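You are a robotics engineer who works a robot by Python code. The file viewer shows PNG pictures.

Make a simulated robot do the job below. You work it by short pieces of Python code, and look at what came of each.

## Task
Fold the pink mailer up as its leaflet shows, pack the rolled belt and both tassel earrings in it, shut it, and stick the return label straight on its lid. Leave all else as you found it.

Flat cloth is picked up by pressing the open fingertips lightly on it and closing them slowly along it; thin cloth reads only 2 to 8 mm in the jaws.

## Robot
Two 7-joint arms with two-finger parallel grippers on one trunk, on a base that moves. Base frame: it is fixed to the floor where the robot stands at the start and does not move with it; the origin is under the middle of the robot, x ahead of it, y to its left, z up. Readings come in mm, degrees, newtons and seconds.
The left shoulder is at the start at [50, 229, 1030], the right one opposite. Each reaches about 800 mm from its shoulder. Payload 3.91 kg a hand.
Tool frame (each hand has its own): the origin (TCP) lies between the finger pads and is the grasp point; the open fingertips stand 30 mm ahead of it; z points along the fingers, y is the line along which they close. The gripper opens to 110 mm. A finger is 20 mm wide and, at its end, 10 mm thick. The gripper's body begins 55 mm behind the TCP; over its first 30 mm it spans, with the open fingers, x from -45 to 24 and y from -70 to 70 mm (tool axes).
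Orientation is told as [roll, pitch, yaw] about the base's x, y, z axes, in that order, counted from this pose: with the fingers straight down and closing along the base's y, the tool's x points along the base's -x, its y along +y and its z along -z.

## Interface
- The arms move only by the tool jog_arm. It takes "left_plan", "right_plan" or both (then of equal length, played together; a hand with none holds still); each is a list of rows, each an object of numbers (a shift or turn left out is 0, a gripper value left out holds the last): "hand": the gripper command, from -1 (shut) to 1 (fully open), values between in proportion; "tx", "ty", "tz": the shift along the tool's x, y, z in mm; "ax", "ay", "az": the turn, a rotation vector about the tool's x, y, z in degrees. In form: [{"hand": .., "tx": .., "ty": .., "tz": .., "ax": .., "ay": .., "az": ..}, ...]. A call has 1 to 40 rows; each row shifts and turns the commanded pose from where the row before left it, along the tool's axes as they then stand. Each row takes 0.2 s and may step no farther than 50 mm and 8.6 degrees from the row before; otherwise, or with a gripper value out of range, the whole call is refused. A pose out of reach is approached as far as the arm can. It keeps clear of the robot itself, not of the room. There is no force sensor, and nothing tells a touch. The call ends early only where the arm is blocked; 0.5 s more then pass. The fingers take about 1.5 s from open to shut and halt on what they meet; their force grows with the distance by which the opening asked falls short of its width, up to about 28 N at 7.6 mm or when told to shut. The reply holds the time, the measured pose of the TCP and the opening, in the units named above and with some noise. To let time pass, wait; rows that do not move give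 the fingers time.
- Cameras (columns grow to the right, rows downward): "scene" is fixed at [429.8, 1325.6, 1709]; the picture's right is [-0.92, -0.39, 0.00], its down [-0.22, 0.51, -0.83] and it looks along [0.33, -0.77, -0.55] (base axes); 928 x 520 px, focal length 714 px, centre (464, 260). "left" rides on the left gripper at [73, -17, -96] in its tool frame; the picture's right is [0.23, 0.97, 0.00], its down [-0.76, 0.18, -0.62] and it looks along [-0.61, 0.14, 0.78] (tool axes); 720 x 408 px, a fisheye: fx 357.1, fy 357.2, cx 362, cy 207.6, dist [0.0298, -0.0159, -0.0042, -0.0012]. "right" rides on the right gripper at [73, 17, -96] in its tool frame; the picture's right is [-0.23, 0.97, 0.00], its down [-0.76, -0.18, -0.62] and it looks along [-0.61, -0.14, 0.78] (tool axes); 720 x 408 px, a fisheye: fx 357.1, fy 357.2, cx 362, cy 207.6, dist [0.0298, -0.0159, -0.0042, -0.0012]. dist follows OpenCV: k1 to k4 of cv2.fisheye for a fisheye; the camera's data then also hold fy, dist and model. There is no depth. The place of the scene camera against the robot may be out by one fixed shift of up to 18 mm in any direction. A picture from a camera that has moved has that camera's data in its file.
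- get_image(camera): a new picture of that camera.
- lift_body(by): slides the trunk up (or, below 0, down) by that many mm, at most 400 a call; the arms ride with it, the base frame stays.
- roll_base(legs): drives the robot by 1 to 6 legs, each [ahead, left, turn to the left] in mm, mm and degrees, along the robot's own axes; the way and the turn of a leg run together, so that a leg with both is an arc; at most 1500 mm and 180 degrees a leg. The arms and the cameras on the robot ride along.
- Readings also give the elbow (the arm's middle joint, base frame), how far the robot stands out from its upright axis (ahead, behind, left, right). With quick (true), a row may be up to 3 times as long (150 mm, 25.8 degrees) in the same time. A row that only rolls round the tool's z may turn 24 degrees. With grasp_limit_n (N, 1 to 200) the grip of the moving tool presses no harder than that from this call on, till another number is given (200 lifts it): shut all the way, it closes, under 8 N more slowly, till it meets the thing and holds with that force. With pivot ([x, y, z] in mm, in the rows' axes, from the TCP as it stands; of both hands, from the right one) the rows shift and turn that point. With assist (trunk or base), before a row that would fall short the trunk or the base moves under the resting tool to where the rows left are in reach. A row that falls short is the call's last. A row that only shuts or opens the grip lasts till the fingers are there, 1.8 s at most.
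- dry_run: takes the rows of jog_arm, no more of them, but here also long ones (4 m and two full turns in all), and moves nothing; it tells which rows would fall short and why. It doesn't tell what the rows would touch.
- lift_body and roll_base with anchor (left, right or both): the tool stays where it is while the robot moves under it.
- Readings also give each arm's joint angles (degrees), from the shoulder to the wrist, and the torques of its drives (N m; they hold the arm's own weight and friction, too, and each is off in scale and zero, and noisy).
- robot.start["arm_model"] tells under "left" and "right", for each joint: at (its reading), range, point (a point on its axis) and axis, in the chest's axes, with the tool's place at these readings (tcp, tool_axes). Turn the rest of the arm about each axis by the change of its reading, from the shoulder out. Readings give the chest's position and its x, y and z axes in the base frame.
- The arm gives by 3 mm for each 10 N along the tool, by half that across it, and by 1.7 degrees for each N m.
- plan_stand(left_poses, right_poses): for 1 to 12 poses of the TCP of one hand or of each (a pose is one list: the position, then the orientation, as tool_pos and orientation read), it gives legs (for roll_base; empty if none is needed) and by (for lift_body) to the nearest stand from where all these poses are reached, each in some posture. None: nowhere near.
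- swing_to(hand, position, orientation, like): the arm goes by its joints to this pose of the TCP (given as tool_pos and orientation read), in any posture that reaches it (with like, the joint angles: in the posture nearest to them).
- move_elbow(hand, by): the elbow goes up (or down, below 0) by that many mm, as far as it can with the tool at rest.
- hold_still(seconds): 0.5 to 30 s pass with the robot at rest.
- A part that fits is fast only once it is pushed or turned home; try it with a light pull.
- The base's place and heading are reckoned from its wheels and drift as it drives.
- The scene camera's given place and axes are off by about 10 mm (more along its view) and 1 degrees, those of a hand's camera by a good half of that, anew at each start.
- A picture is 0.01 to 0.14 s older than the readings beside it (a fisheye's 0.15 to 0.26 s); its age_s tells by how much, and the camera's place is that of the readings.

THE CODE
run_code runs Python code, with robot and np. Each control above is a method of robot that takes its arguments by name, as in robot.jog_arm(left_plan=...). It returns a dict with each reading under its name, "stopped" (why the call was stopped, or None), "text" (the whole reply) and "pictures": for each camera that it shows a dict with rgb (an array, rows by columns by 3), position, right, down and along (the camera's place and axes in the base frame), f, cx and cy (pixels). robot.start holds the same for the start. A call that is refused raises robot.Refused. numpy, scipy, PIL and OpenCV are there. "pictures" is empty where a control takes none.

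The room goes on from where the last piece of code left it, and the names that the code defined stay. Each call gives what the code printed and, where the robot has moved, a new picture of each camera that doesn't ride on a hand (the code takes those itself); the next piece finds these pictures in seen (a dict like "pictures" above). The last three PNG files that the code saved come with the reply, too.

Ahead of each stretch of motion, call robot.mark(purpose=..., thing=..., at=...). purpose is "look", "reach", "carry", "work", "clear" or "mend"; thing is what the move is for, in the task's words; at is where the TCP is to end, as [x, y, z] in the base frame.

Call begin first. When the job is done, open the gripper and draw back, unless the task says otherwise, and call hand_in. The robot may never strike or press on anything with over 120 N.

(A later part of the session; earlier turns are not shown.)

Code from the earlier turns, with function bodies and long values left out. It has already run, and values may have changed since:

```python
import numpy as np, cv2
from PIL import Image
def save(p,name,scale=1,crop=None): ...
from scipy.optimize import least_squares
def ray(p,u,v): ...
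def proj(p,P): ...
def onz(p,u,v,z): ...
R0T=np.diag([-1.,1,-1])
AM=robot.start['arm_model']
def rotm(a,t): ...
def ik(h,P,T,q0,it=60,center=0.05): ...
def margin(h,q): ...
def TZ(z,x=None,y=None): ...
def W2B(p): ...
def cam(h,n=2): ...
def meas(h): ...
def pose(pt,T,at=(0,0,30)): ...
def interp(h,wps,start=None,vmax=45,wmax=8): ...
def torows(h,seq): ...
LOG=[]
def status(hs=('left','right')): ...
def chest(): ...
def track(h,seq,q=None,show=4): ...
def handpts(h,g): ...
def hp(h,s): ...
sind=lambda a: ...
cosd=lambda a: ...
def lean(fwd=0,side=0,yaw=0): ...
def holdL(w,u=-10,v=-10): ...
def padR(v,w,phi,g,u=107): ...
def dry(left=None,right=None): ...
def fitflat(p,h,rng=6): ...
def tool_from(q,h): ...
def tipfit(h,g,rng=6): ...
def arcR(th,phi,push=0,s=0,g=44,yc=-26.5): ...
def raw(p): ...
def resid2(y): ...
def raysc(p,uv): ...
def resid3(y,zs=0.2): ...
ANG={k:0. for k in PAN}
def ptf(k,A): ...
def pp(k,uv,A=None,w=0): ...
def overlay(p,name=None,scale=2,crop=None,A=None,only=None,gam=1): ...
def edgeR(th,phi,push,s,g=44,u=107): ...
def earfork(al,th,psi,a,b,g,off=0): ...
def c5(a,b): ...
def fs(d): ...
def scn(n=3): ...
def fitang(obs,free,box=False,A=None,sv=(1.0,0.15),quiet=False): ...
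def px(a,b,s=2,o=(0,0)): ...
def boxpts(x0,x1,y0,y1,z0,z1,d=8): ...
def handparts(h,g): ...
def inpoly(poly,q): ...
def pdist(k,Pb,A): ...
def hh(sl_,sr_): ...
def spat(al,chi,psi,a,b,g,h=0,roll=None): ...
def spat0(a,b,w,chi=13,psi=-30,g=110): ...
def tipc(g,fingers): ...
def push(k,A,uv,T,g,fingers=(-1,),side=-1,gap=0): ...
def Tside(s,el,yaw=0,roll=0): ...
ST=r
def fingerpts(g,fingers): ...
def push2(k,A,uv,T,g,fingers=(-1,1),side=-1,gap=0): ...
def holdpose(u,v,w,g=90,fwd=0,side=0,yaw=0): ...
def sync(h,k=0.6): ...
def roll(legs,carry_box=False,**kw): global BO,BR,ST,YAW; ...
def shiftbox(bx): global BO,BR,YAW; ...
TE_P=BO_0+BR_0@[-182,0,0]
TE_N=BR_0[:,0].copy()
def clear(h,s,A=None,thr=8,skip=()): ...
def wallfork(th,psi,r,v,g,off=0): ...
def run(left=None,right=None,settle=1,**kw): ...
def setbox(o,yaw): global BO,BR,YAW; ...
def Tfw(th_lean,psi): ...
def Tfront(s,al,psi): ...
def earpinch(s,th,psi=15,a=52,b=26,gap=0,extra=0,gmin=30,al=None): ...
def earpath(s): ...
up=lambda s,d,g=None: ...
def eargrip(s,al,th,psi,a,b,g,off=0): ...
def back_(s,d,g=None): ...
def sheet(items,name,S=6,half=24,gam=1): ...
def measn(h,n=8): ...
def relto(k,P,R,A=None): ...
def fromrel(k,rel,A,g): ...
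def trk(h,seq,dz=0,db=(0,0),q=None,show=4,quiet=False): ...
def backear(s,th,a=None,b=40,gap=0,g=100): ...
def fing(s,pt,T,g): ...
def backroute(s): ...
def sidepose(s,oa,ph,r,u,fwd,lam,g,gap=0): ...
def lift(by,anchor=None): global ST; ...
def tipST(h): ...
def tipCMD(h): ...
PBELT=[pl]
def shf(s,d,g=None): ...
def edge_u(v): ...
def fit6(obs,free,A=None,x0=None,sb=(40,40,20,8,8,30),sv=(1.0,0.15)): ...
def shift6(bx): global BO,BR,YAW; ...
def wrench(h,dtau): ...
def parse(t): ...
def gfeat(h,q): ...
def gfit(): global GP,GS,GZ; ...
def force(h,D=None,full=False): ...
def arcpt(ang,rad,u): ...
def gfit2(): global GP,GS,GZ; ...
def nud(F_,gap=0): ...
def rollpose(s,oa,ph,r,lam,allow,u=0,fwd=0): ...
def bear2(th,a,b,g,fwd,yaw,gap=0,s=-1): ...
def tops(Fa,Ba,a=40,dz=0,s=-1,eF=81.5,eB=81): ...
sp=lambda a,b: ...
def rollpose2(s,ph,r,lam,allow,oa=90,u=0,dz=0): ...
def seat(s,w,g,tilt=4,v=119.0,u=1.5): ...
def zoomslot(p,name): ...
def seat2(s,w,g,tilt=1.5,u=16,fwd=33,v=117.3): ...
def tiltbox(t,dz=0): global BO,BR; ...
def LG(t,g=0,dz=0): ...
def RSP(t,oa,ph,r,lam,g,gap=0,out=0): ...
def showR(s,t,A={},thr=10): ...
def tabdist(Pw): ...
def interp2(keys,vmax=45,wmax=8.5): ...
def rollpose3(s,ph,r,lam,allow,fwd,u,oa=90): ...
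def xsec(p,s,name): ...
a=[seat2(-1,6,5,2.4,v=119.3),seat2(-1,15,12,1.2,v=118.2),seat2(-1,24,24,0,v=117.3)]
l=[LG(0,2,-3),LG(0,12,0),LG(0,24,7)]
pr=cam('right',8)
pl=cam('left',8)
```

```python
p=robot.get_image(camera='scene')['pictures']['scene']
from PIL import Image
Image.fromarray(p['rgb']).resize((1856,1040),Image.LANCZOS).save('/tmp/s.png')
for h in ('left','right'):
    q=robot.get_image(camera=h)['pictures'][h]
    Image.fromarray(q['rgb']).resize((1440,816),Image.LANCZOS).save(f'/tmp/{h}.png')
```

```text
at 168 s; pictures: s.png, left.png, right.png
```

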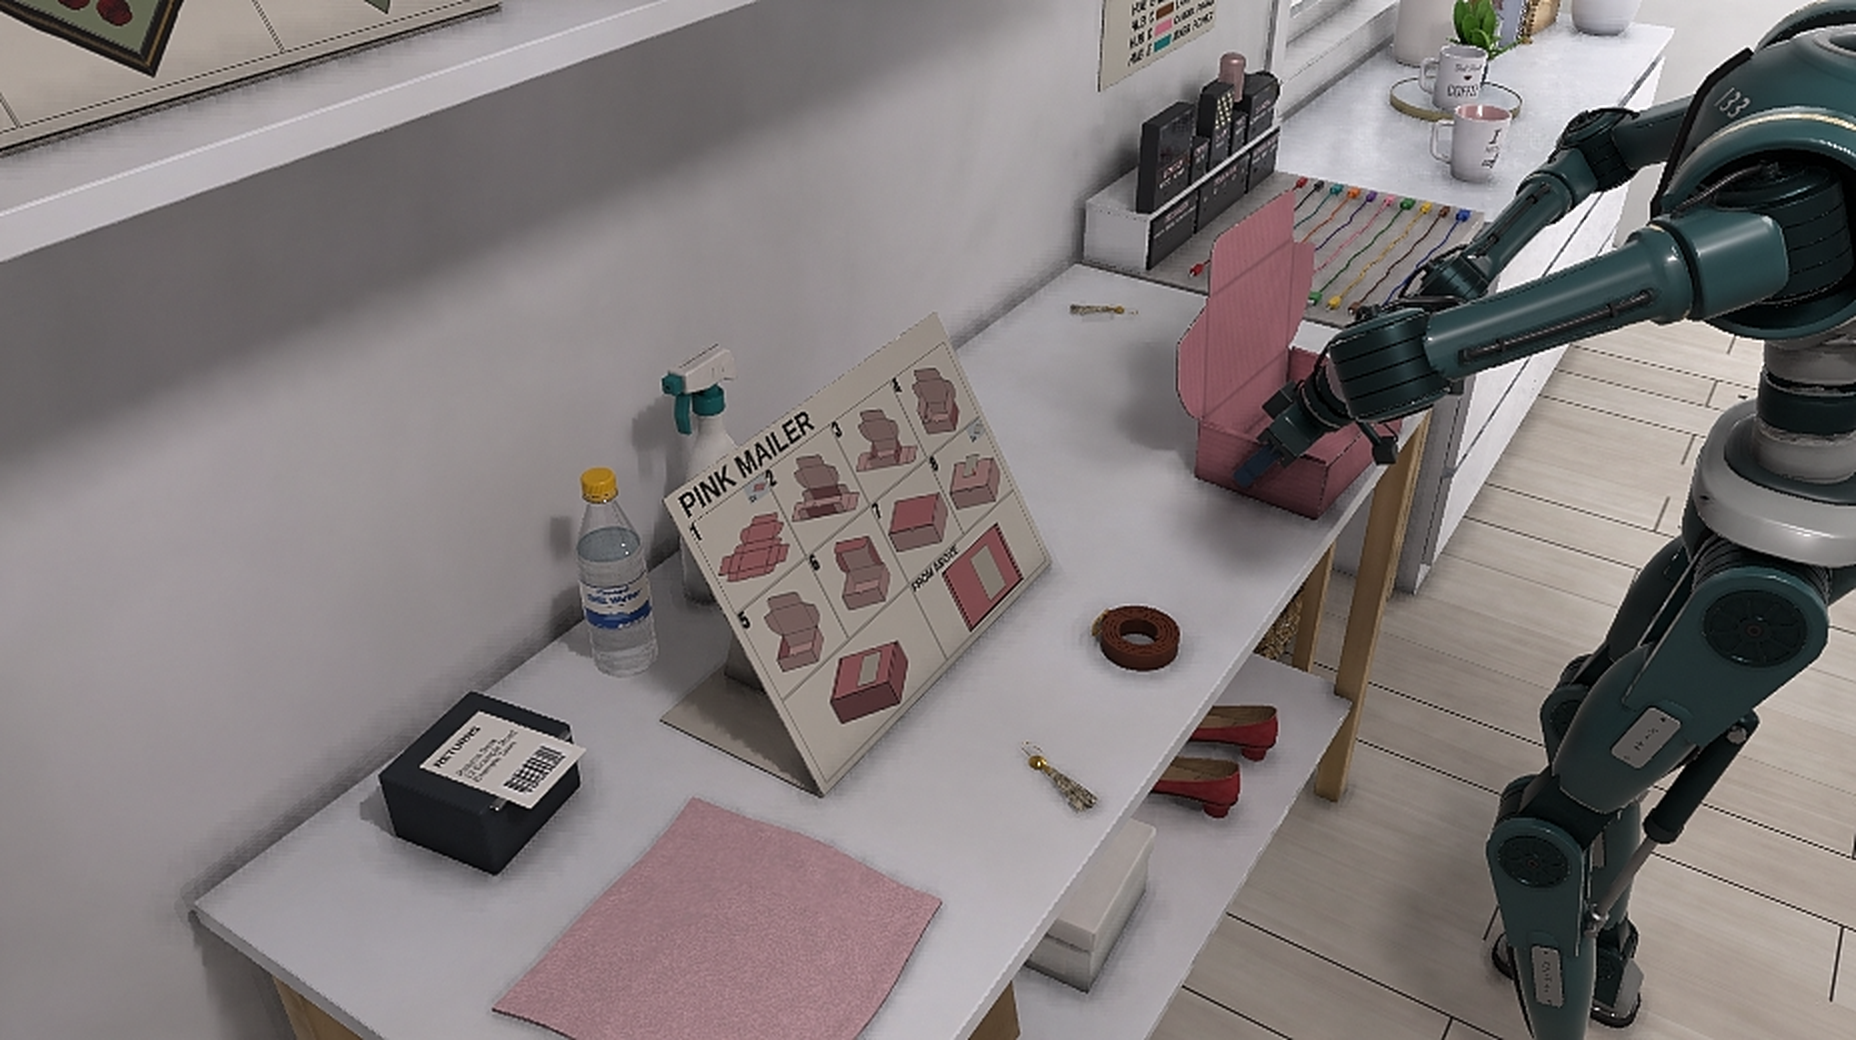

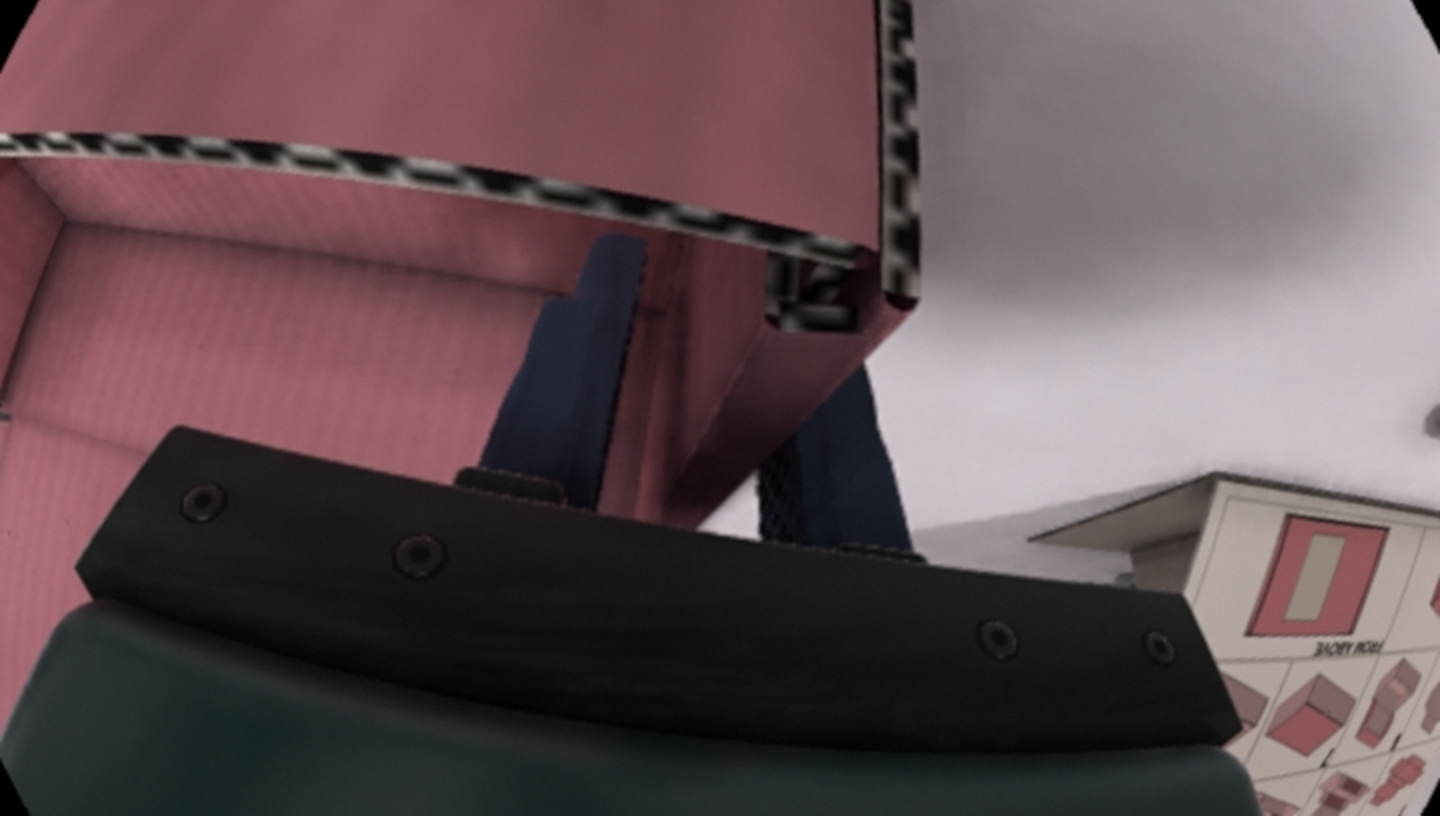

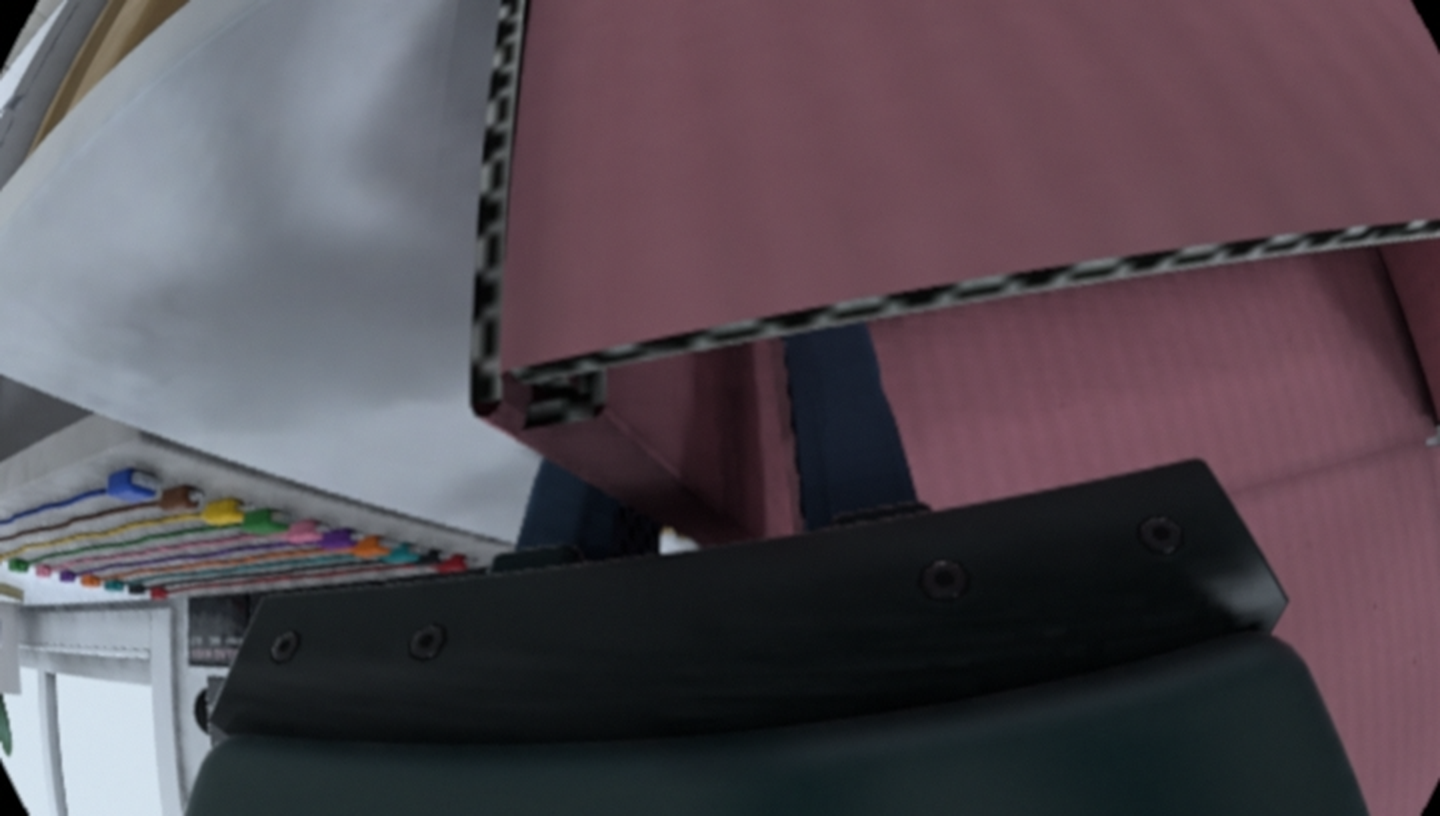

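```python
p=scn()
ims=[]
save(p,'/tmp/a.png',10,(535,290,605,345)); save(p,'/tmp/b.png',12,(500,362,560,415)); save(p,'/tmp/c.png',14,(525,140,580,170))
```

```text
at 168 s; pictures: a.png, b.png, c.png
```

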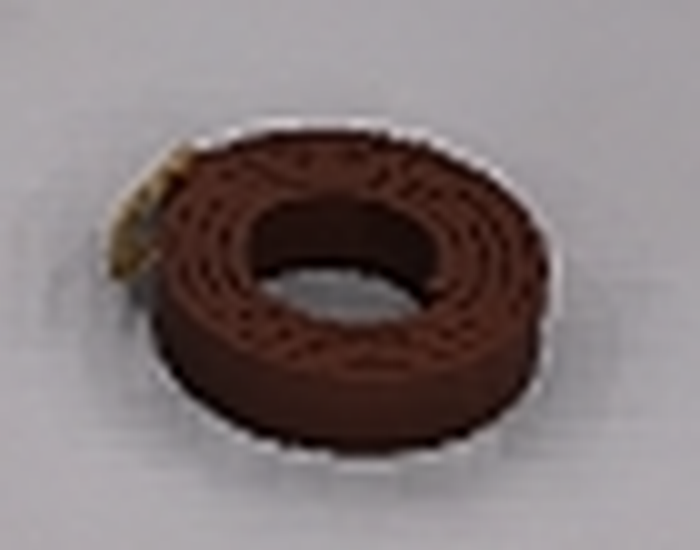

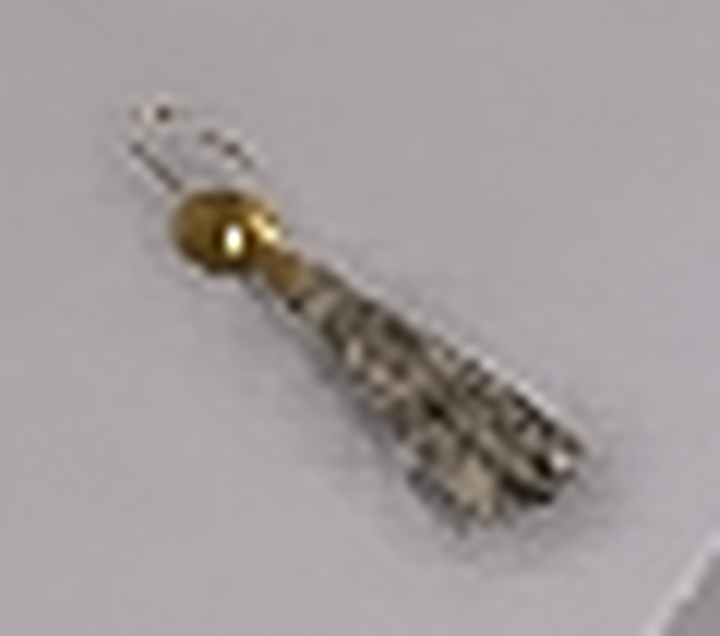

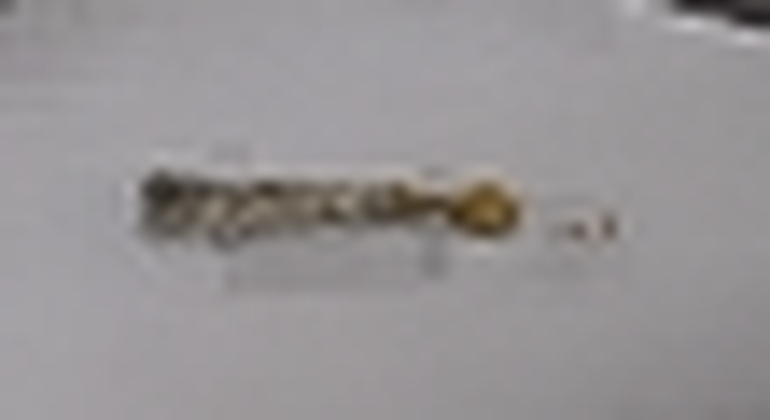

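```python
np.set_printoptions(precision=1,suppress=True,linewidth=170)
S0=p
def o_(a,b,s,o,z): q=px(a,b,s,o); return onz(S0,q[0],q[1],z)
for hgt in (20,25,30):
    top=[o_(a,b,10,(535,290),798.4+hgt) for a,b in[(350,128),(550,260),(355,378),(160,245),(480,162),(230,150),(500,340),(215,335)]]
    top=np.array(top)[:,:2]; s=least_squares(lambda z:np.hypot(*(top-z[:2]).T)-z[2],[675,195,40]); print(hgt,s.x,s.fun)
bot=np.array([o_(a,b,10,(535,290),798.4) for a,b in[(355,455),(220,410),(490,410),(155,330),(540,335)]])[:,:2]; s=least_squares(lambda z:np.hypot(*(bot-z[:2]).T)-z[2],[675,195,40]); print('bot',s.x,s.fun)
print('hole',[o_(a,b,10,(535,290),822) for a,b in[(248,255),(440,260),(345,195),(345,322)]])
print('buckle',o_(115,270,10,(535,290),822),o_(190,150,10,(535,290),822))
print('E1 ball',o_(222,232,12,(500,362),804),'end',o_(510,490,12,(500,362),803),o_(440,510,12,(500,362),800),o_(580,455,12,(500,362),800),'hook',o_(140,110,12,(500,362),802))
print('E2 ball',o_(485,210,14,(525,140),804),'end',o_(145,205,14,(525,140),803),'hook',o_(612,222,14,(525,140),802))
print(PBELT[0]['position'])
for X in [(675,195,800),(700,392,800),(940,-505,800)]: print(W2B(X), -(np.array(X)-TE_P)@TE_N)
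print(TE_P,TE_N)
save(PBELT[0],'/tmp/a.png',2)
```

```text
20 [669.  199.7  39.5] [ 0.5 -0.7  1.  -1.1  1.1 -0.7 -1.2  1. ]
25 [667.6 206.   39.3] [ 0.5 -0.7  1.  -1.1  1.1 -0.7 -1.2  1. ]
30 [666.3 212.3  39.1] [ 0.5 -0.6  1.  -1.1  1.1 -0.7 -1.2  1. ]
bot [669.2 199.9  38.2] [ 1.5 -0.5 -1.7 -0.1  0.8]
hole [array([686.9, 213.8, 822. ]), array([651.2, 201.1, 822. ]), array([674.3, 187.8, 822. ]), array([663.4, 227.1, 822. ])]
buckle [709.9 228.3 822. ] [707.3 185.2 822. ]
E1 ball [707.8 403.8 804. ] end [652. 438. 803.] [661.  442.7 800. ] [645.3 424.4 800. ] hook [728.8 381.1 802. ]
E2 ball [ 900.8 -529.3  804. ] end [ 967.3 -507.6  803. ] hook [ 875.9 -537.6  802. ]
[ 521.4  -21.8 1096.7]
[-22.3 430.9  -0.4] -98.14481455963994
[-49.9 627.6  -0.4] -86.06692025955375
[ 416.9 -175.1   -0.4] -488.71933039784193
[ 497.1 -217.   800.4] [ 1.  -0.2  0. ]
at 168 s; pictures: a.png
```

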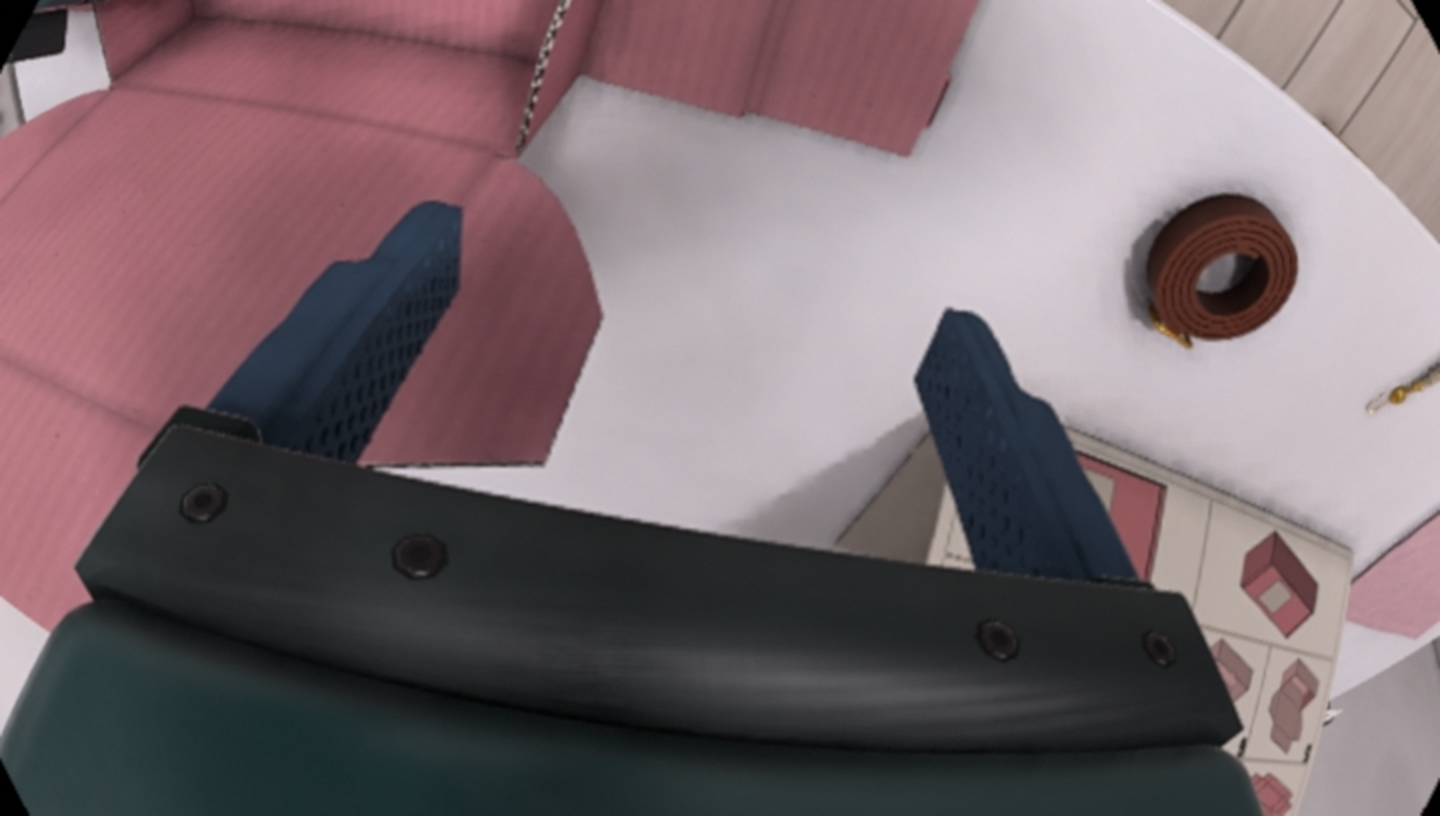

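```python
print({k:robot.start[k] for k in robot.start if k in('stands out','chest position','left_tool_pos','right_tool_pos','left_elbow','trunk travel left (down, up)','robot x, y, heading')})
last=None
for t in LOG:
    d=dict(l.split(': ',1) for l in t.split('\n') if ': ' in l)
    k=(tuple(np.round(np.array(eval(d['robot x, y, heading']))/[10,10,1])),round(eval(d['chest position'])[2]/20))
    if k!=last: print(d['time_s'],d['robot x, y, heading'],d['chest position'],d['stands out'],'edge',round(float(-(np.r_[eval(d['robot x, y, heading'])[:2],800]-TE_P)@TE_N))); last=k
for j,(a,b,c) in enumerate(zip(AM['right']['range'],AM['right']['point'],AM['left']['range'])): print(a,b,c)
```

```text
{'left_tool_pos': [425.4, 202.9, 1046.8], 'left_elbow': [278.9, 430.2, 1105.2], 'right_tool_pos': [393.2, -230.5, 1033.9], 'trunk travel left (down, up)': [-250.0, 253.0], 'robot x, y, heading': [-0.9, -2.3, -0.2], 'stands out': [472.0, 295.0, 497.0, 500.0], 'chest position': [0.4, -0.2, 1028.8]}
14.1 [192.9, -156.3, -11.1] [193.4, -155.4, 1130.4] [646.0, 295.0, 329.0, 380.0] edge 310
20.0 [192.9, -156.3, -11.1] [194.9, -155.6, 1129.5] [646.0, 295.0, 329.0, 380.0] edge 310
27.5 [192.9, -156.3, -11.1] [193.7, -157.1, 1131.7] [644.0, 295.0, 328.0, 418.0] edge 310
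34.0 [192.9, -156.3, -11.1] [192.4, -155.2, 1129.4] [648.0, 295.0, 328.0, 453.0] edge 310
59.2 [69.2, -128.9, -10.9] [67.8, -131.5, 1128.7] [626.0, 295.0, 319.0, 390.0] edge 437
86.0 [122.3, -143.2, -10.8] [123.4, -141.2, 1126.1] [672.0, 295.0, 386.0, 374.0] edge 382
102.1 [122.3, -143.2, -10.8] [121.5, -142.5, 1261.4] [504.0, 295.0, 509.0, 446.0] edge 382
[-66.0, 170.0] [50.0, -164.6, 0.0] [-66.0, 170.0]
[-23.0, 147.0] [50.0, -229.0, 0.0] [-23.0, 147.0]
[-147.0, 147.0] [79.4, -291.0, 62.7] [-147.0, 147.0]
[2.0, 144.0] [165.2, -425.6, 211.1] [2.0, 144.0]
[-164.0, 164.0] [245.7, -369.8, 214.7] [-164.0, 164.0]
[-115.0, 115.0] [393.2, -230.4, 193.8] [-115.0, 115.0]
[-172.0, 172.0] [393.2, -230.4, 138.8] [-172.0, 172.0]
at 168 s; pictures: none, as the robot has not moved
```

```python
print(AM['right']['tcp'],AM['right']['axis'],AM['right']['at'])
def standC(st):
    "st: x,y,heading,chest z"
    return np.array([st[0],st[1],st[3]],float),rotm([0,0,1],st[2])
def trs(h,seq,st,q=None,it=25,verbose=False):
    c,C=standC(st); q=np.array(ST[h+'_joint angles']) if q is None else q; we,wm=0,999; Q=[]
    for i,s in enumerate(seq):
        q,e=ik(h,C.T@(s[0]-c),C.T@s[1],q,60 if i==0 else it); we=max(we,e); wm=min(wm,margin(h,q)); Q.append(q)
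        if verbose: print(i,q.round(),round(e,1),round(margin(h,q)))
    return round(we,1),round(wm),Q
def wpose(tip,tilt,yaw,side=0):
    "world pose: fingertips at tip, fingers pointing tilt degrees toward heading yaw, camera on the near side"
    R=rotm([0,0,1],yaw)@rotm([1,0,0],side)@rotm([0,1,0],-tilt)@R0T; return np.array(tip,float)-R@[0,0,30],R
for st in [(195,-156,-11,1130),(195,-156,-11,1060),(195,-156,-11,1000),(185,-210,-11,1060),(190,-180,0,1060),(190,-180,0,1130),(185,-210,-3,1080)]:
    print(st)
    for tilt in (25,30,35,40):
        e,m,Q=trs('right',[wpose((934,-519,800),tilt,18)],st); print('  E2',tilt,e,m,Q[0].round())
    for tilt in (0,15,25):
        e,m,Q=trs('left',[wpose((678,421,800),tilt,-31)],st); print('  E1',tilt,e,m,Q[0].round())
    e,m,Q=trs('left',[wpose((669,200,803),10,0)],st); print('  belt',e,m,Q[0].round())
    e,m,Q=trs('left',[pose((15,45,4),lean(12))],st); print('  in box',e,m,Q[0].round())
```

```text
[393.3, -230.4, 3.8] [[0.0, -1.0, 0.0], [-0.9053, 0.0, 0.4249], [0.3165, -0.6671, 0.6744], [-0.4107, 0.5445, 0.7313], [0.723, 0.6832, -0.1027], [-0.6868, 0.7268, -0.0001], [0.0003, 0.0001, -1.0]] [-25.14, 138.16, 43.04, 107.23, -47.33, 84.09, -136.59]
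(195, -156, -11, 1130)
  E2 25 82.5 20 [ 72.  11. -67.  22.  74. -57. -24.]
  E2 30 71.2 20 [ 71.  12. -63.  22.  74. -53. -27.]
  E2 35 59.9 21 [ 69.  12. -59.  23.  74. -49. -29.]
  E2 40 47.2 0 [ 73.   4. -49.   2.  79. -44. -48.]
  E1 0 0.0 37 [ 34.  80. -44.  62.  87. -78. -42.]
  E1 15 0.0 51 [ 27.  90. -52.  66. 113. -58. -52.]
  E1 25 0.0 32 [ 39.  94. -71.  67. 132. -48. -65.]
  belt 0.0 35 [ 33.  84. -50. 109.  73. -68.  38.]
  in box 0.0 25 [ 66.  26. -85. 111.  56. -90.  79.]
(195, -156, -11, 1060)
  E2 25 68.6 20 [ 78.  11. -63.  22.  70. -64. -23.]
  E2 30 55.1 20 [ 77.  12. -58.  22.  69. -60. -26.]
  E2 35 41.4 22 [ 74.  13. -52.  24.  67. -56. -27.]
  E2 40 25.5 0 [ 80.   5. -41.   2.  68. -50. -44.]
  E1 0 0.0 29 [ 46.  85. -48.  66.  88. -86. -40.]
  E1 15 0.0 48 [ 45.  95. -60.  70. 109. -67. -48.]
  E1 25 0.0 43 [ 60.  99. -78.  72. 121. -59. -56.]
  belt 0.0 32 [ 43.  87. -49. 112.  80. -77.  36.]
  in box 0.0 25 [ 81.  27. -88. 114.  70. -90.  83.]
(195, -156, -11, 1000)
  E2 25 64.1 20 [ 83.  11. -61.  22.  69. -70. -23.]
  E2 30 49.3 21 [ 82.  12. -56.  23.  67. -66. -24.]
  E2 35 35.4 24 [ 78.  13. -45.  26.  60. -62. -26.]
  E2 40 17.2 0 [ 86.   5. -36.   2.  61. -55. -42.]
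  E1 0 0.0 19 [ 58.  85. -50.  66.  85. -96. -40.]
  E1 15 0.0 37 [ 53.  96. -56.  71. 105. -78. -45.]
  E1 25 0.0 46 [ 67. 100. -73.  73. 115. -69. -51.]
  belt 0.0 28 [ 53.  88. -49. 113.  85. -87.  35.]
  in box 0.0 24 [ 91.  27. -88. 114.  80. -91.  83.]
(185, -210, -11, 1060)
  E2 25 68.4 20 [ 78.   7. -64.  22.  68. -63. -18.]
  E2 30 54.0 20 [ 77.   7. -60.  22.  67. -59. -20.]
  E2 35 40.0 20 [ 75.   7. -54.  22.  65. -55. -23.]
  E2 40 26.3 20 [ 73.   7. -46.  22.  62. -51. -26.]
  E1 0 0.0 25 [ 55.  77. -47.  45.  79. -90. -54.]
  E1 15 0.0 38 [ 35.  86. -39.  50. 102. -77. -59.]
  E1 25 0.0 39 [ 40.  91. -56.  51. 125. -67. -68.]
  belt 0.0 40 [ 39.  91. -47. 104.  84. -73.  26.]
  in box 0.0 25 [ 78.  37. -85. 119.  69. -90.  77.]
(190, -180, 0, 1060)
  E2 25 20.0 20 [ 76.  20. -40.  22.  53. -69. -25.]
  E2 30 0.0 11 [ 78.  17. -33.  13.  51. -63. -32.]
  E2 35 0.0 29 [ 69.  24. -37.  31.  57. -62. -25.]
  E2 40 0.0 38 [ 65.  28. -37.  40.  59. -58. -23.]
  E1 0 0.0 22 [ 68.  61. -56.  47.  72. -93. -49.]
  E1 15 0.0 31 [ 55.  68. -43.  54.  83. -84. -51.]
  E1 25 0.0 36 [ 42.  70. -29.  57.  90. -79. -55.]
  belt 0.0 31 [ 62.  68. -62. 101.  75. -84.  30.]
  in box 0.0 27 [ 81.  18. -88. 106.  70. -88.  73.]
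(190, -180, 0, 1130)
  E2 25 33.4 21 [ 70.  21. -50.  23.  62. -61. -24.]
  E2 30 19.1 20 [ 68.  20. -38.  22.  56. -57. -28.]
  E2 35 0.4 6 [ 72.  16. -24.   8.  51. -50. -41.]
  E2 40 0.0 25 [ 62.  22. -30.  27.  57. -50. -33.]
  E1 0 0.0 29 [ 59.  56. -50.  41.  69. -86. -51.]
  E1 15 0.0 37 [ 45.  63. -36.  49.  80. -78. -55.]
  E1 25 0.0 40 [ 34.  63. -21.  51.  85. -75. -60.]
  belt 0.0 38 [ 50.  65. -59.  97.  69. -77.  29.]
  in box 0.0 27 [ 68.  17. -86. 103.  57. -88.  70.]
(185, -210, -3, 1080)
  E2 25 35.0 20 [ 75.  15. -52.  22.  60. -64. -20.]
  E2 30 19.3 20 [ 73.  14. -41.  22.  54. -61. -24.]
  E2 35 0.0 11 [ 75.  11. -32.  13.  51. -55. -32.]
  E2 40 0.0 28 [ 67.  18. -36.  30.  56. -54. -25.]
  E1 0 0.0 24 [ 66.  60. -50.  34.  68. -91. -58.]
  E1 15 0.0 31 [ 52.  67. -36.  43.  81. -84. -60.]
  E1 25 0.0 34 [ 39.  69. -21.  45.  86. -81. -64.]
  belt 0.0 35 [ 53.  74. -56.  98.  76. -80.  25.]
  in box 0.0 27 [ 76.  27. -86. 111.  66. -88.  72.]
at 168 s; pictures: none, as the robot has not moved
```

```python
im=S0['rgb'].copy(); 
def draw(im,P,col,sc=1,o=(0,0),p=None):
    q=(proj(p or S0,np.array(P,float))+0.5-o)*sc-0.5
    for a,b in zip(q[:-1],q[1:]): cv2.line(im,tuple(int(x) for x in a),tuple(int(x) for x in b),col,1,cv2.LINE_AA)
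crop=(560,200,928,520); sc=4
im=np.array(Image.fromarray(S0['rgb']).crop(crop).resize((368*sc,320*sc),Image.LANCZOS)); im=(255*(im/255.)**0.7).astype(np.uint8)
c,C=standC((122.3,-143.2,-10.8,0))
for f in (0,100,200,300): draw(im,[c+C@[f,y,0] for y in(-400,400)],(255,255,0),sc,crop[:2])
for y in (-300,-200,-100,0,100,200,300): draw(im,[c+C@[f,y,0] for f in(-100,400)],(255,255,0),sc,crop[:2])
T_=np.cross([0,0,1],TE_N)
for z in (0,798): draw(im,[np.r_[(TE_P+T_*t)[:2],z] for t in(-600,900)],(0,255,0),sc,crop[:2])
Image.fromarray(im).save('/tmp/a.png')
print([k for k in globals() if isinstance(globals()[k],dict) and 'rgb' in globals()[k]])
Image.fromarray(robot.start['pictures']['scene']['rgb']).resize((1392,780),Image.LANCZOS).save('/tmp/b.png')
```

```text
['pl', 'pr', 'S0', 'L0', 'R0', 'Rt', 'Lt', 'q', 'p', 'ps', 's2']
at 168 s; pictures: a.png, b.png
```

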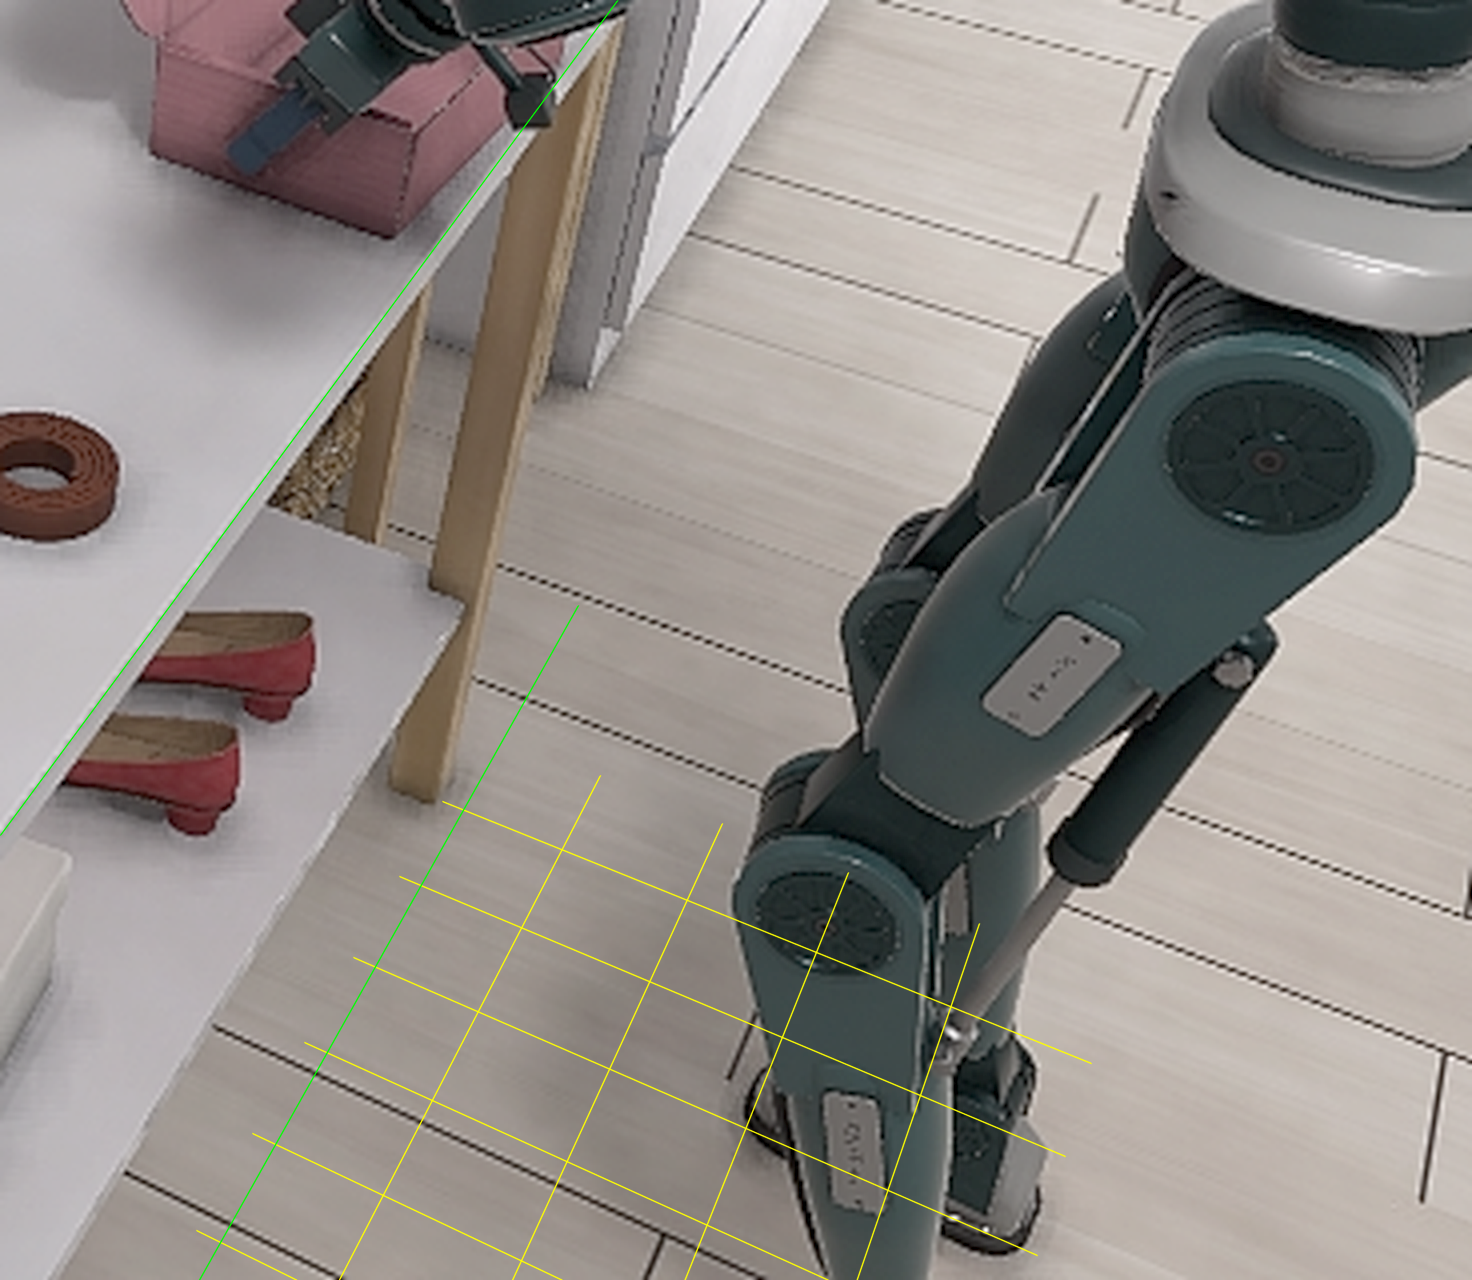

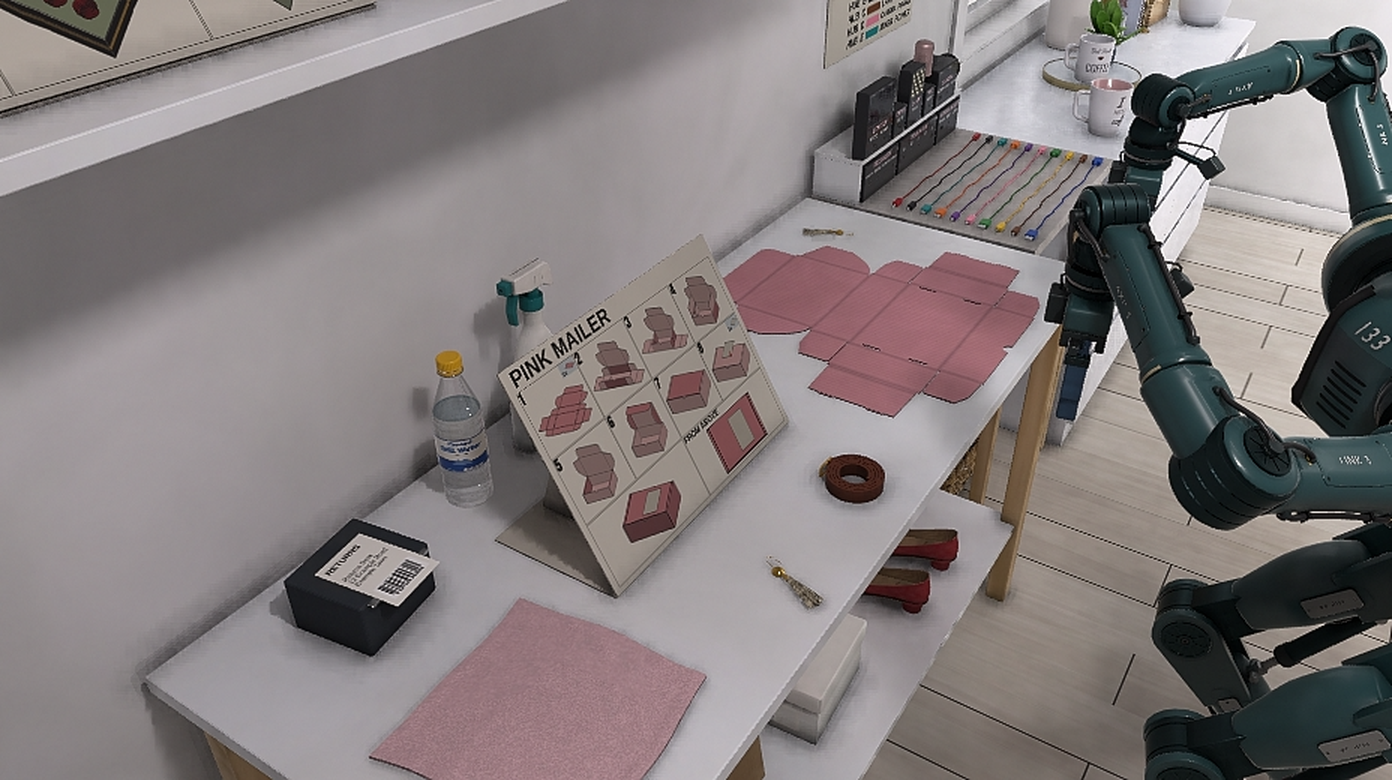

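```python
def onplane(p,u,v,P0,n):
    o,d=ray(p,u,v); return o+d*((np.array(P0)-o)@n)/(d@n)
c,C=standC((122.3,-143.2,-10.8,0))
for y in (130,170,210):
    print(y,'hip',C.T@(onplane(S0,560+1268/4,200+460/4,c+C@[0,y,0],C[:,1])-c),'knee',C.T@(onplane(S0,560+825/4,200+920/4,c+C@[0,y,0],C[:,1])-c),'front',C.T@(onplane(S0,560+735/4,200+895/4,c+C@[0,y,0],C[:,1])-c))
print('toe',C.T@(onz(S0,560+745/4,200+1110/4,10)-c))
for y in (-40,-80,-120): print(y,'start R knee',onplane(S0,1188/1.5,640/1.5,[0,y,0],np.array([0,1,0])),onplane(S0,1152/1.5,630/1.5,[0,y,0],np.array([0,1,0])))
for y in (130,170,210): print(y,'start L knee front',onplane(S0,1143/1.5,760/1.5,[0,y,0],np.array([0,1,0])))
print('shelf',onplane(S0,560+460/4,200+605/4,TE_P+TE_N*15,TE_N))
```

```text
130 hip [-38.9 130.  830.8] knee [ 83.3 130.  435.7] front [133.5 130.  427.4]
170 hip [-36.9 170.  856.5] knee [ 81.7 170.  473. ] front [130.4 170.  465. ]
210 hip [-34.9 210.  882.2] knee [ 80.1 210.  510.3] front [127.4 210.  502.6]
toe [ 103.3 -106.2   10. ]
-40 start R knee [177.7 -40.  458.5] [230.2 -40.  459.5]
-80 start R knee [170.2 -80.  421.7] [224.3 -80.  422.8]
-120 start R knee [ 162.7 -120.   385. ] [ 218.4 -120.   386. ]
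130 start L knee front [212.  130.  359.4]
170 start L knee front [219.4 170.  404.8]
210 start L knee front [226.8 210.  450.3]
shelf [ 474.  -420.   282.9]
at 168 s; pictures: none, as the robot has not moved
```

```python
def flaprel(s,s0=104,d0=42,psi=15):
    T=TZ([-cosd(psi),-s*sind(psi),0],x=[0,s,0]); return np.array([149+s0,s*(109.3+d0),-0.8])-T[:,2]*30,T
def tuckrel(r0=40,v0=-82,psi=0):
    T=TZ([sind(psi),cosd(psi),0],x=[-1,0,0]); return np.array([298.4+r0,v0,-0.8])-T[:,2]*30,T
def LA(al,f=97,t=0,B=None):
    B=ANG['B'] if B is None else B
    return {'B':B,'lid':180-B-al,'fL':f,'fR':f,'tuck':t}
def seqflap(s,psi=15):
    k='fL' if s>0 else 'fR'; r=flaprel(s,psi=psi)
    return [fromrel(k,r,LA(94,f),0) for f in np.linspace(0,97,11)]+[fromrel(k,r,LA(a),0) for a in np.linspace(88,33,8)]
def seqtuck(psi=0):
    return [fromrel('tuck',tuckrel(psi=psi),LA(33,97,t),0) for t in np.linspace(0,100,11)]+[fromrel('tuck',tuckrel(psi=psi),LA(a,97,100),0) for a in (27,21)]
qL0=np.array([60,60,-60,100,70,-80,20.]); qR0=np.array([60,60,-60,100,70,-80,20.])
for st in [(200,-180,-2,1070),(200,-180,-2,1200),(195,-150,-12,1200),(122,-143,-11,1260),(122,-143,-11,1150),(150,-130,-15,1200)]:
    print(st)
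    for psi in (0,15,25):
        for h,s in(('left',1),('right',-1)):
            e,m,Q=trs(h,seqflap(s,psi),st,qL0); print('  flap',h,psi,e,m,Q[0].round(),Q[10].round(),Q[-1].round())
    for psi in (0,10):
        e,m,Q2=trs('right',seqtuck(psi),st,Q[-1]); print('  tuck',psi,e,m,Q2[0].round(),Q2[-1].round())
```

```text
(200, -180, -2, 1070)
  flap left 0 58.1 0 [  99.   21.  -81.   76.   99. -107.  -46.] [ 102.   20.  -83.   86.  104. -104.   62.] [  47.   35.  -71.  144.    5. -104.   76.]
  flap right 0 63.7 0 [ 101.   45.  -81.  100.  105. -106.  -19.] [ 104.   40.  -83.  105.  108. -103.   89.] [ 105.   13. -117.  144.   49. -115.  158.]
  flap left 15 63.2 0 [  93.   26.  -72.   76.  102. -103.  -49.] [103.  25. -83. 101.  94. -96.  70.] [  5.  24. -53. 144. -32. -80.  48.]
  flap right 15 60.3 0 [ 91.  54. -69. 104. 106. -98. -22.] [ 108.   40.  -86.  116.   98. -100.   96.] [ 109.   -9. -131.  144.   55. -115.  172.]
  flap left 25 58.2 0 [  87.   29.  -65.   76.  105. -101.  -50.] [104.  28. -84. 110.  85. -93.  76.] [ -7.  23. -50. 144. -47. -62.  52.]
  flap right 25 136.7 0 [ 82.  58. -60. 106. 108. -93. -25.] [110.  40. -88. 123.  90. -99. 102.] [ 106.  -20. -138.  144.   58. -115.  172.]
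  tuck 0 5.6 0 [  25.   90.  -52.  144. -164.  -25.  172.] [  57.   81.  -99.  132. -160.  -31.   42.]
  tuck 10 61.8 0 [  80.   84. -108.  136. -164.  -38.  172.] [ 100.   81. -138.  135. -164.  -24.   54.]
(200, -180, -2, 1200)
  flap left 0 0.0 6 [ 84.  23. -82.  81.  87. -97. -46.] [ 86.  22. -85.  91.  90. -96.  63.] [ -0.  29. -51. 136. -23. -72.  55.]
  flap right 0 28.7 0 [ 82.  48. -81. 105.  90. -96. -19.] [ 85.  42. -84. 111.  91. -94.  89.] [-21.  13. -46. 138. -53. -78.  58.]
  flap left 15 0.0 6 [ 77.  28. -72.  81.  91. -93. -51.] [ 85.  27. -86. 106.  76. -90.  72.] [-13.  27. -48. 130. -48. -52.  65.]
  flap right 15 24.4 0 [ 71.  56. -68. 108.  92. -87. -26.] [ 85.  42. -86. 121.  77. -95.  99.] [-23.  17. -51. 130. -73. -72.  76.]
  flap left 25 0.0 6 [ 71.  31. -65.  80.  95. -91. -56.] [ 82.  29. -85. 114.  64. -90.  78.] [-15.  27. -49. 124. -69. -45.  82.]
  flap right 25 25.6 0 [ 60.  60. -57. 109.  95. -81. -31.] [ 83.  40. -86. 128.  65. -99. 105.] [-20.  20. -55. 123. -85. -74.  88.]
  tuck 0 0.0 14 [  71.   75. -123.  128. -148.  -36.  136.] [  53.   64. -115.  110. -148.  -44.   19.]
  tuck 10 0.0 9 [  80.   67. -135.  119. -149.  -50.  139.] [  68.   66. -126.  116. -148.  -33.   22.]
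(195, -150, -12, 1200)
  flap left 0 0.0 4 [ 84.  33. -82.  88.  88. -97. -38.] [ 85.  31. -84.  98.  90. -96.  70.] [ -7.  27. -47. 138. -31. -75.  57.]
  flap right 0 0.0 5 [ 84.  35. -82.  93.  89. -96. -29.] [ 85.  31. -85. 100.  91. -95.  79.] [-13.  16. -47. 136. -42. -77.  55.]
  flap left 15 0.0 3 [ 75.  40. -71.  89.  92. -92. -44.] [ 85.  35. -85. 111.  76. -92.  79.] [-17.  25. -46. 132. -56. -58.  69.]
  flap right 15 0.0 4 [ 75.  43. -71.  96.  91. -90. -35.] [ 86.  33. -86. 112.  76. -93.  89.] [-18.  18. -50. 129. -65. -64.  71.]
  flap left 25 0.0 4 [ 68.  42. -63.  89.  95. -89. -49.] [ 82.  36. -84. 119.  64. -93.  85.] [-17.  27. -49. 125. -74. -56.  86.]
  flap right 25 0.0 3 [ 67.  46. -62.  97.  94. -85. -39.] [ 84.  33. -86. 120.  65. -95.  95.] [-16.  21. -54. 122. -79. -64.  85.]
  tuck 0 0.0 3 [  93.   58. -144.  119. -139.  -46.  136.] [  68.   53. -127.  102. -148.  -50.   27.]
  tuck 10 0.0 1 [  92.   50. -146.  111. -143.  -59.  140.] [  81.   53. -137.  108. -147.  -41.   29.]
(122, -143, -11, 1260)
  flap left 0 0.0 20 [ 76.  21. -75.  62.  76. -95. -55.] [ 76.  22. -79.  75.  79. -95.  54.] [  1.  26. -44. 119. -24. -62.  60.]
  flap right 0 0.0 20 [ 75.  25. -77.  70.  78. -95. -42.] [ 76.  24. -80.  80.  80. -94.  66.] [ -3.  15. -44. 118. -36. -68.  62.]
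  flap left 15 0.0 21 [ 70.  26. -65.  62.  82. -91. -61.] [ 73.  28. -79.  91.  65. -89.  64.] [ -9.  20. -40. 113. -52. -46.  73.]
  flap right 15 0.0 17 [ 68.  32. -67.  74.  83. -88. -48.] [ 74.  28. -81.  94.  65. -91.  76.] [ -9.  14. -44. 111. -61. -57.  78.]
  flap left 25 0.0 22 [ 66.  27. -58.  61.  86. -90. -66.] [ 69.  30. -77. 100.  52. -88.  69.] [ -9.  21. -43. 107. -74. -44.  93.]
  flap right 25 0.0 16 [ 62.  34. -59.  74.  86. -85. -52.] [ 70.  29. -79. 102.  52. -92.  81.] [ -7.  16. -50. 104. -77. -58.  94.]
  tuck 0 0.0 7 [  83.   45. -140.   97. -136.  -56.  139.] [  63.   39. -127.   77. -144.  -61.   31.]
  tuck 10 0.0 7 [  81.   39. -140.   87. -140.  -69.  144.] [  73.   40. -134.   84. -145.  -51.   33.]
(122, -143, -11, 1150)
  flap left 0 0.0 10 [  88.   22.  -78.   63.   86. -103.  -53.] [  90.   23.  -81.   76.   91. -101.   56.] [ 20.  32. -52. 134. -10. -85.  63.]
  flap right 0 0.0 9 [  89.   26.  -79.   71.   89. -102.  -40.] [  90.   24.  -82.   80.   92. -100.   68.] [ 14.  19. -51. 133. -24. -93.  59.]
  flap left 15 0.0 9 [ 83.  27. -68.  64.  91. -99. -57.] [ 90.  29. -82.  92.  80. -94.  65.] [ -1.  23. -42. 131. -36. -64.  57.]
  flap right 15 0.0 7 [ 82.  33. -69.  75.  92. -96. -43.] [ 91.  28. -84.  95.  81. -95.  77.] [ -5.  11. -44. 129. -50. -69.  56.]
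  flap left 25 0.0 10 [ 78.  29. -61.  63.  94. -97. -60.] [ 88.  31. -82. 102.  70. -91.  71.] [ -7.  21. -40. 127. -53. -52.  67.]
  flap right 25 0.0 6 [ 76.  36. -61.  76.  95. -93. -46.] [ 90.  30. -84. 103.  71. -94.  83.] [ -7.  13. -46. 124. -65. -61.  69.]
  tuck 0 0.0 2 [ 105.   52. -145.  113. -135.  -49.  147.] [  79.   51. -127.   99. -147.  -50.   38.]
  tuck 10 0.0 3 [ 101.   46. -144.  104. -139.  -62.  151.] [  91.   49. -137.  103. -147.  -43.   41.]
(150, -130, -15, 1200)
  flap left 0 0.0 9 [ 83.  31. -79.  77.  85. -98. -44.] [ 84.  29. -82.  87.  88. -97.  65.] [  0.  27. -45. 133. -25. -77.  59.]
  flap right 0 0.0 13 [ 83.  26. -80.  76.  85. -98. -40.] [ 85.  24. -82.  85.  88. -97.  68.] [  0.  18. -47. 129. -31. -79.  55.]
  flap left 15 0.0 9 [ 76.  36. -69.  78.  90. -93. -49.] [ 83.  34. -83. 102.  75. -92.  74.] [-12.  22. -41. 127. -50. -58.  66.]
  flap right 15 0.0 12 [ 76.  32. -70.  78.  89. -92. -45.] [ 85.  28. -84.  99.  75. -92.  78.] [-10.  16. -46. 124. -54. -61.  65.]
  flap left 25 0.0 9 [ 69.  39. -61.  78.  94. -91. -54.] [ 80.  36. -82. 110.  63. -92.  79.] [-14.  22. -43. 121. -69. -53.  82.]
  flap right 25 0.0 11 [ 70.  35. -62.  79.  92. -89. -49.] [ 82.  29. -84. 107.  63. -93.  83.] [-10.  17. -49. 118. -71. -57.  81.]
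  tuck 0 0.0 2 [  96.   47. -145.  108. -136.  -53.  143.] [  73.   45. -129.   91. -147.  -56.   34.]
  tuck 10 0.0 2 [  93.   42. -145.   99. -140.  -66.  147.] [  84.   44. -138.   96. -147.  -48.   36.]
at 168 s; pictures: none, as the robot has not moved
```

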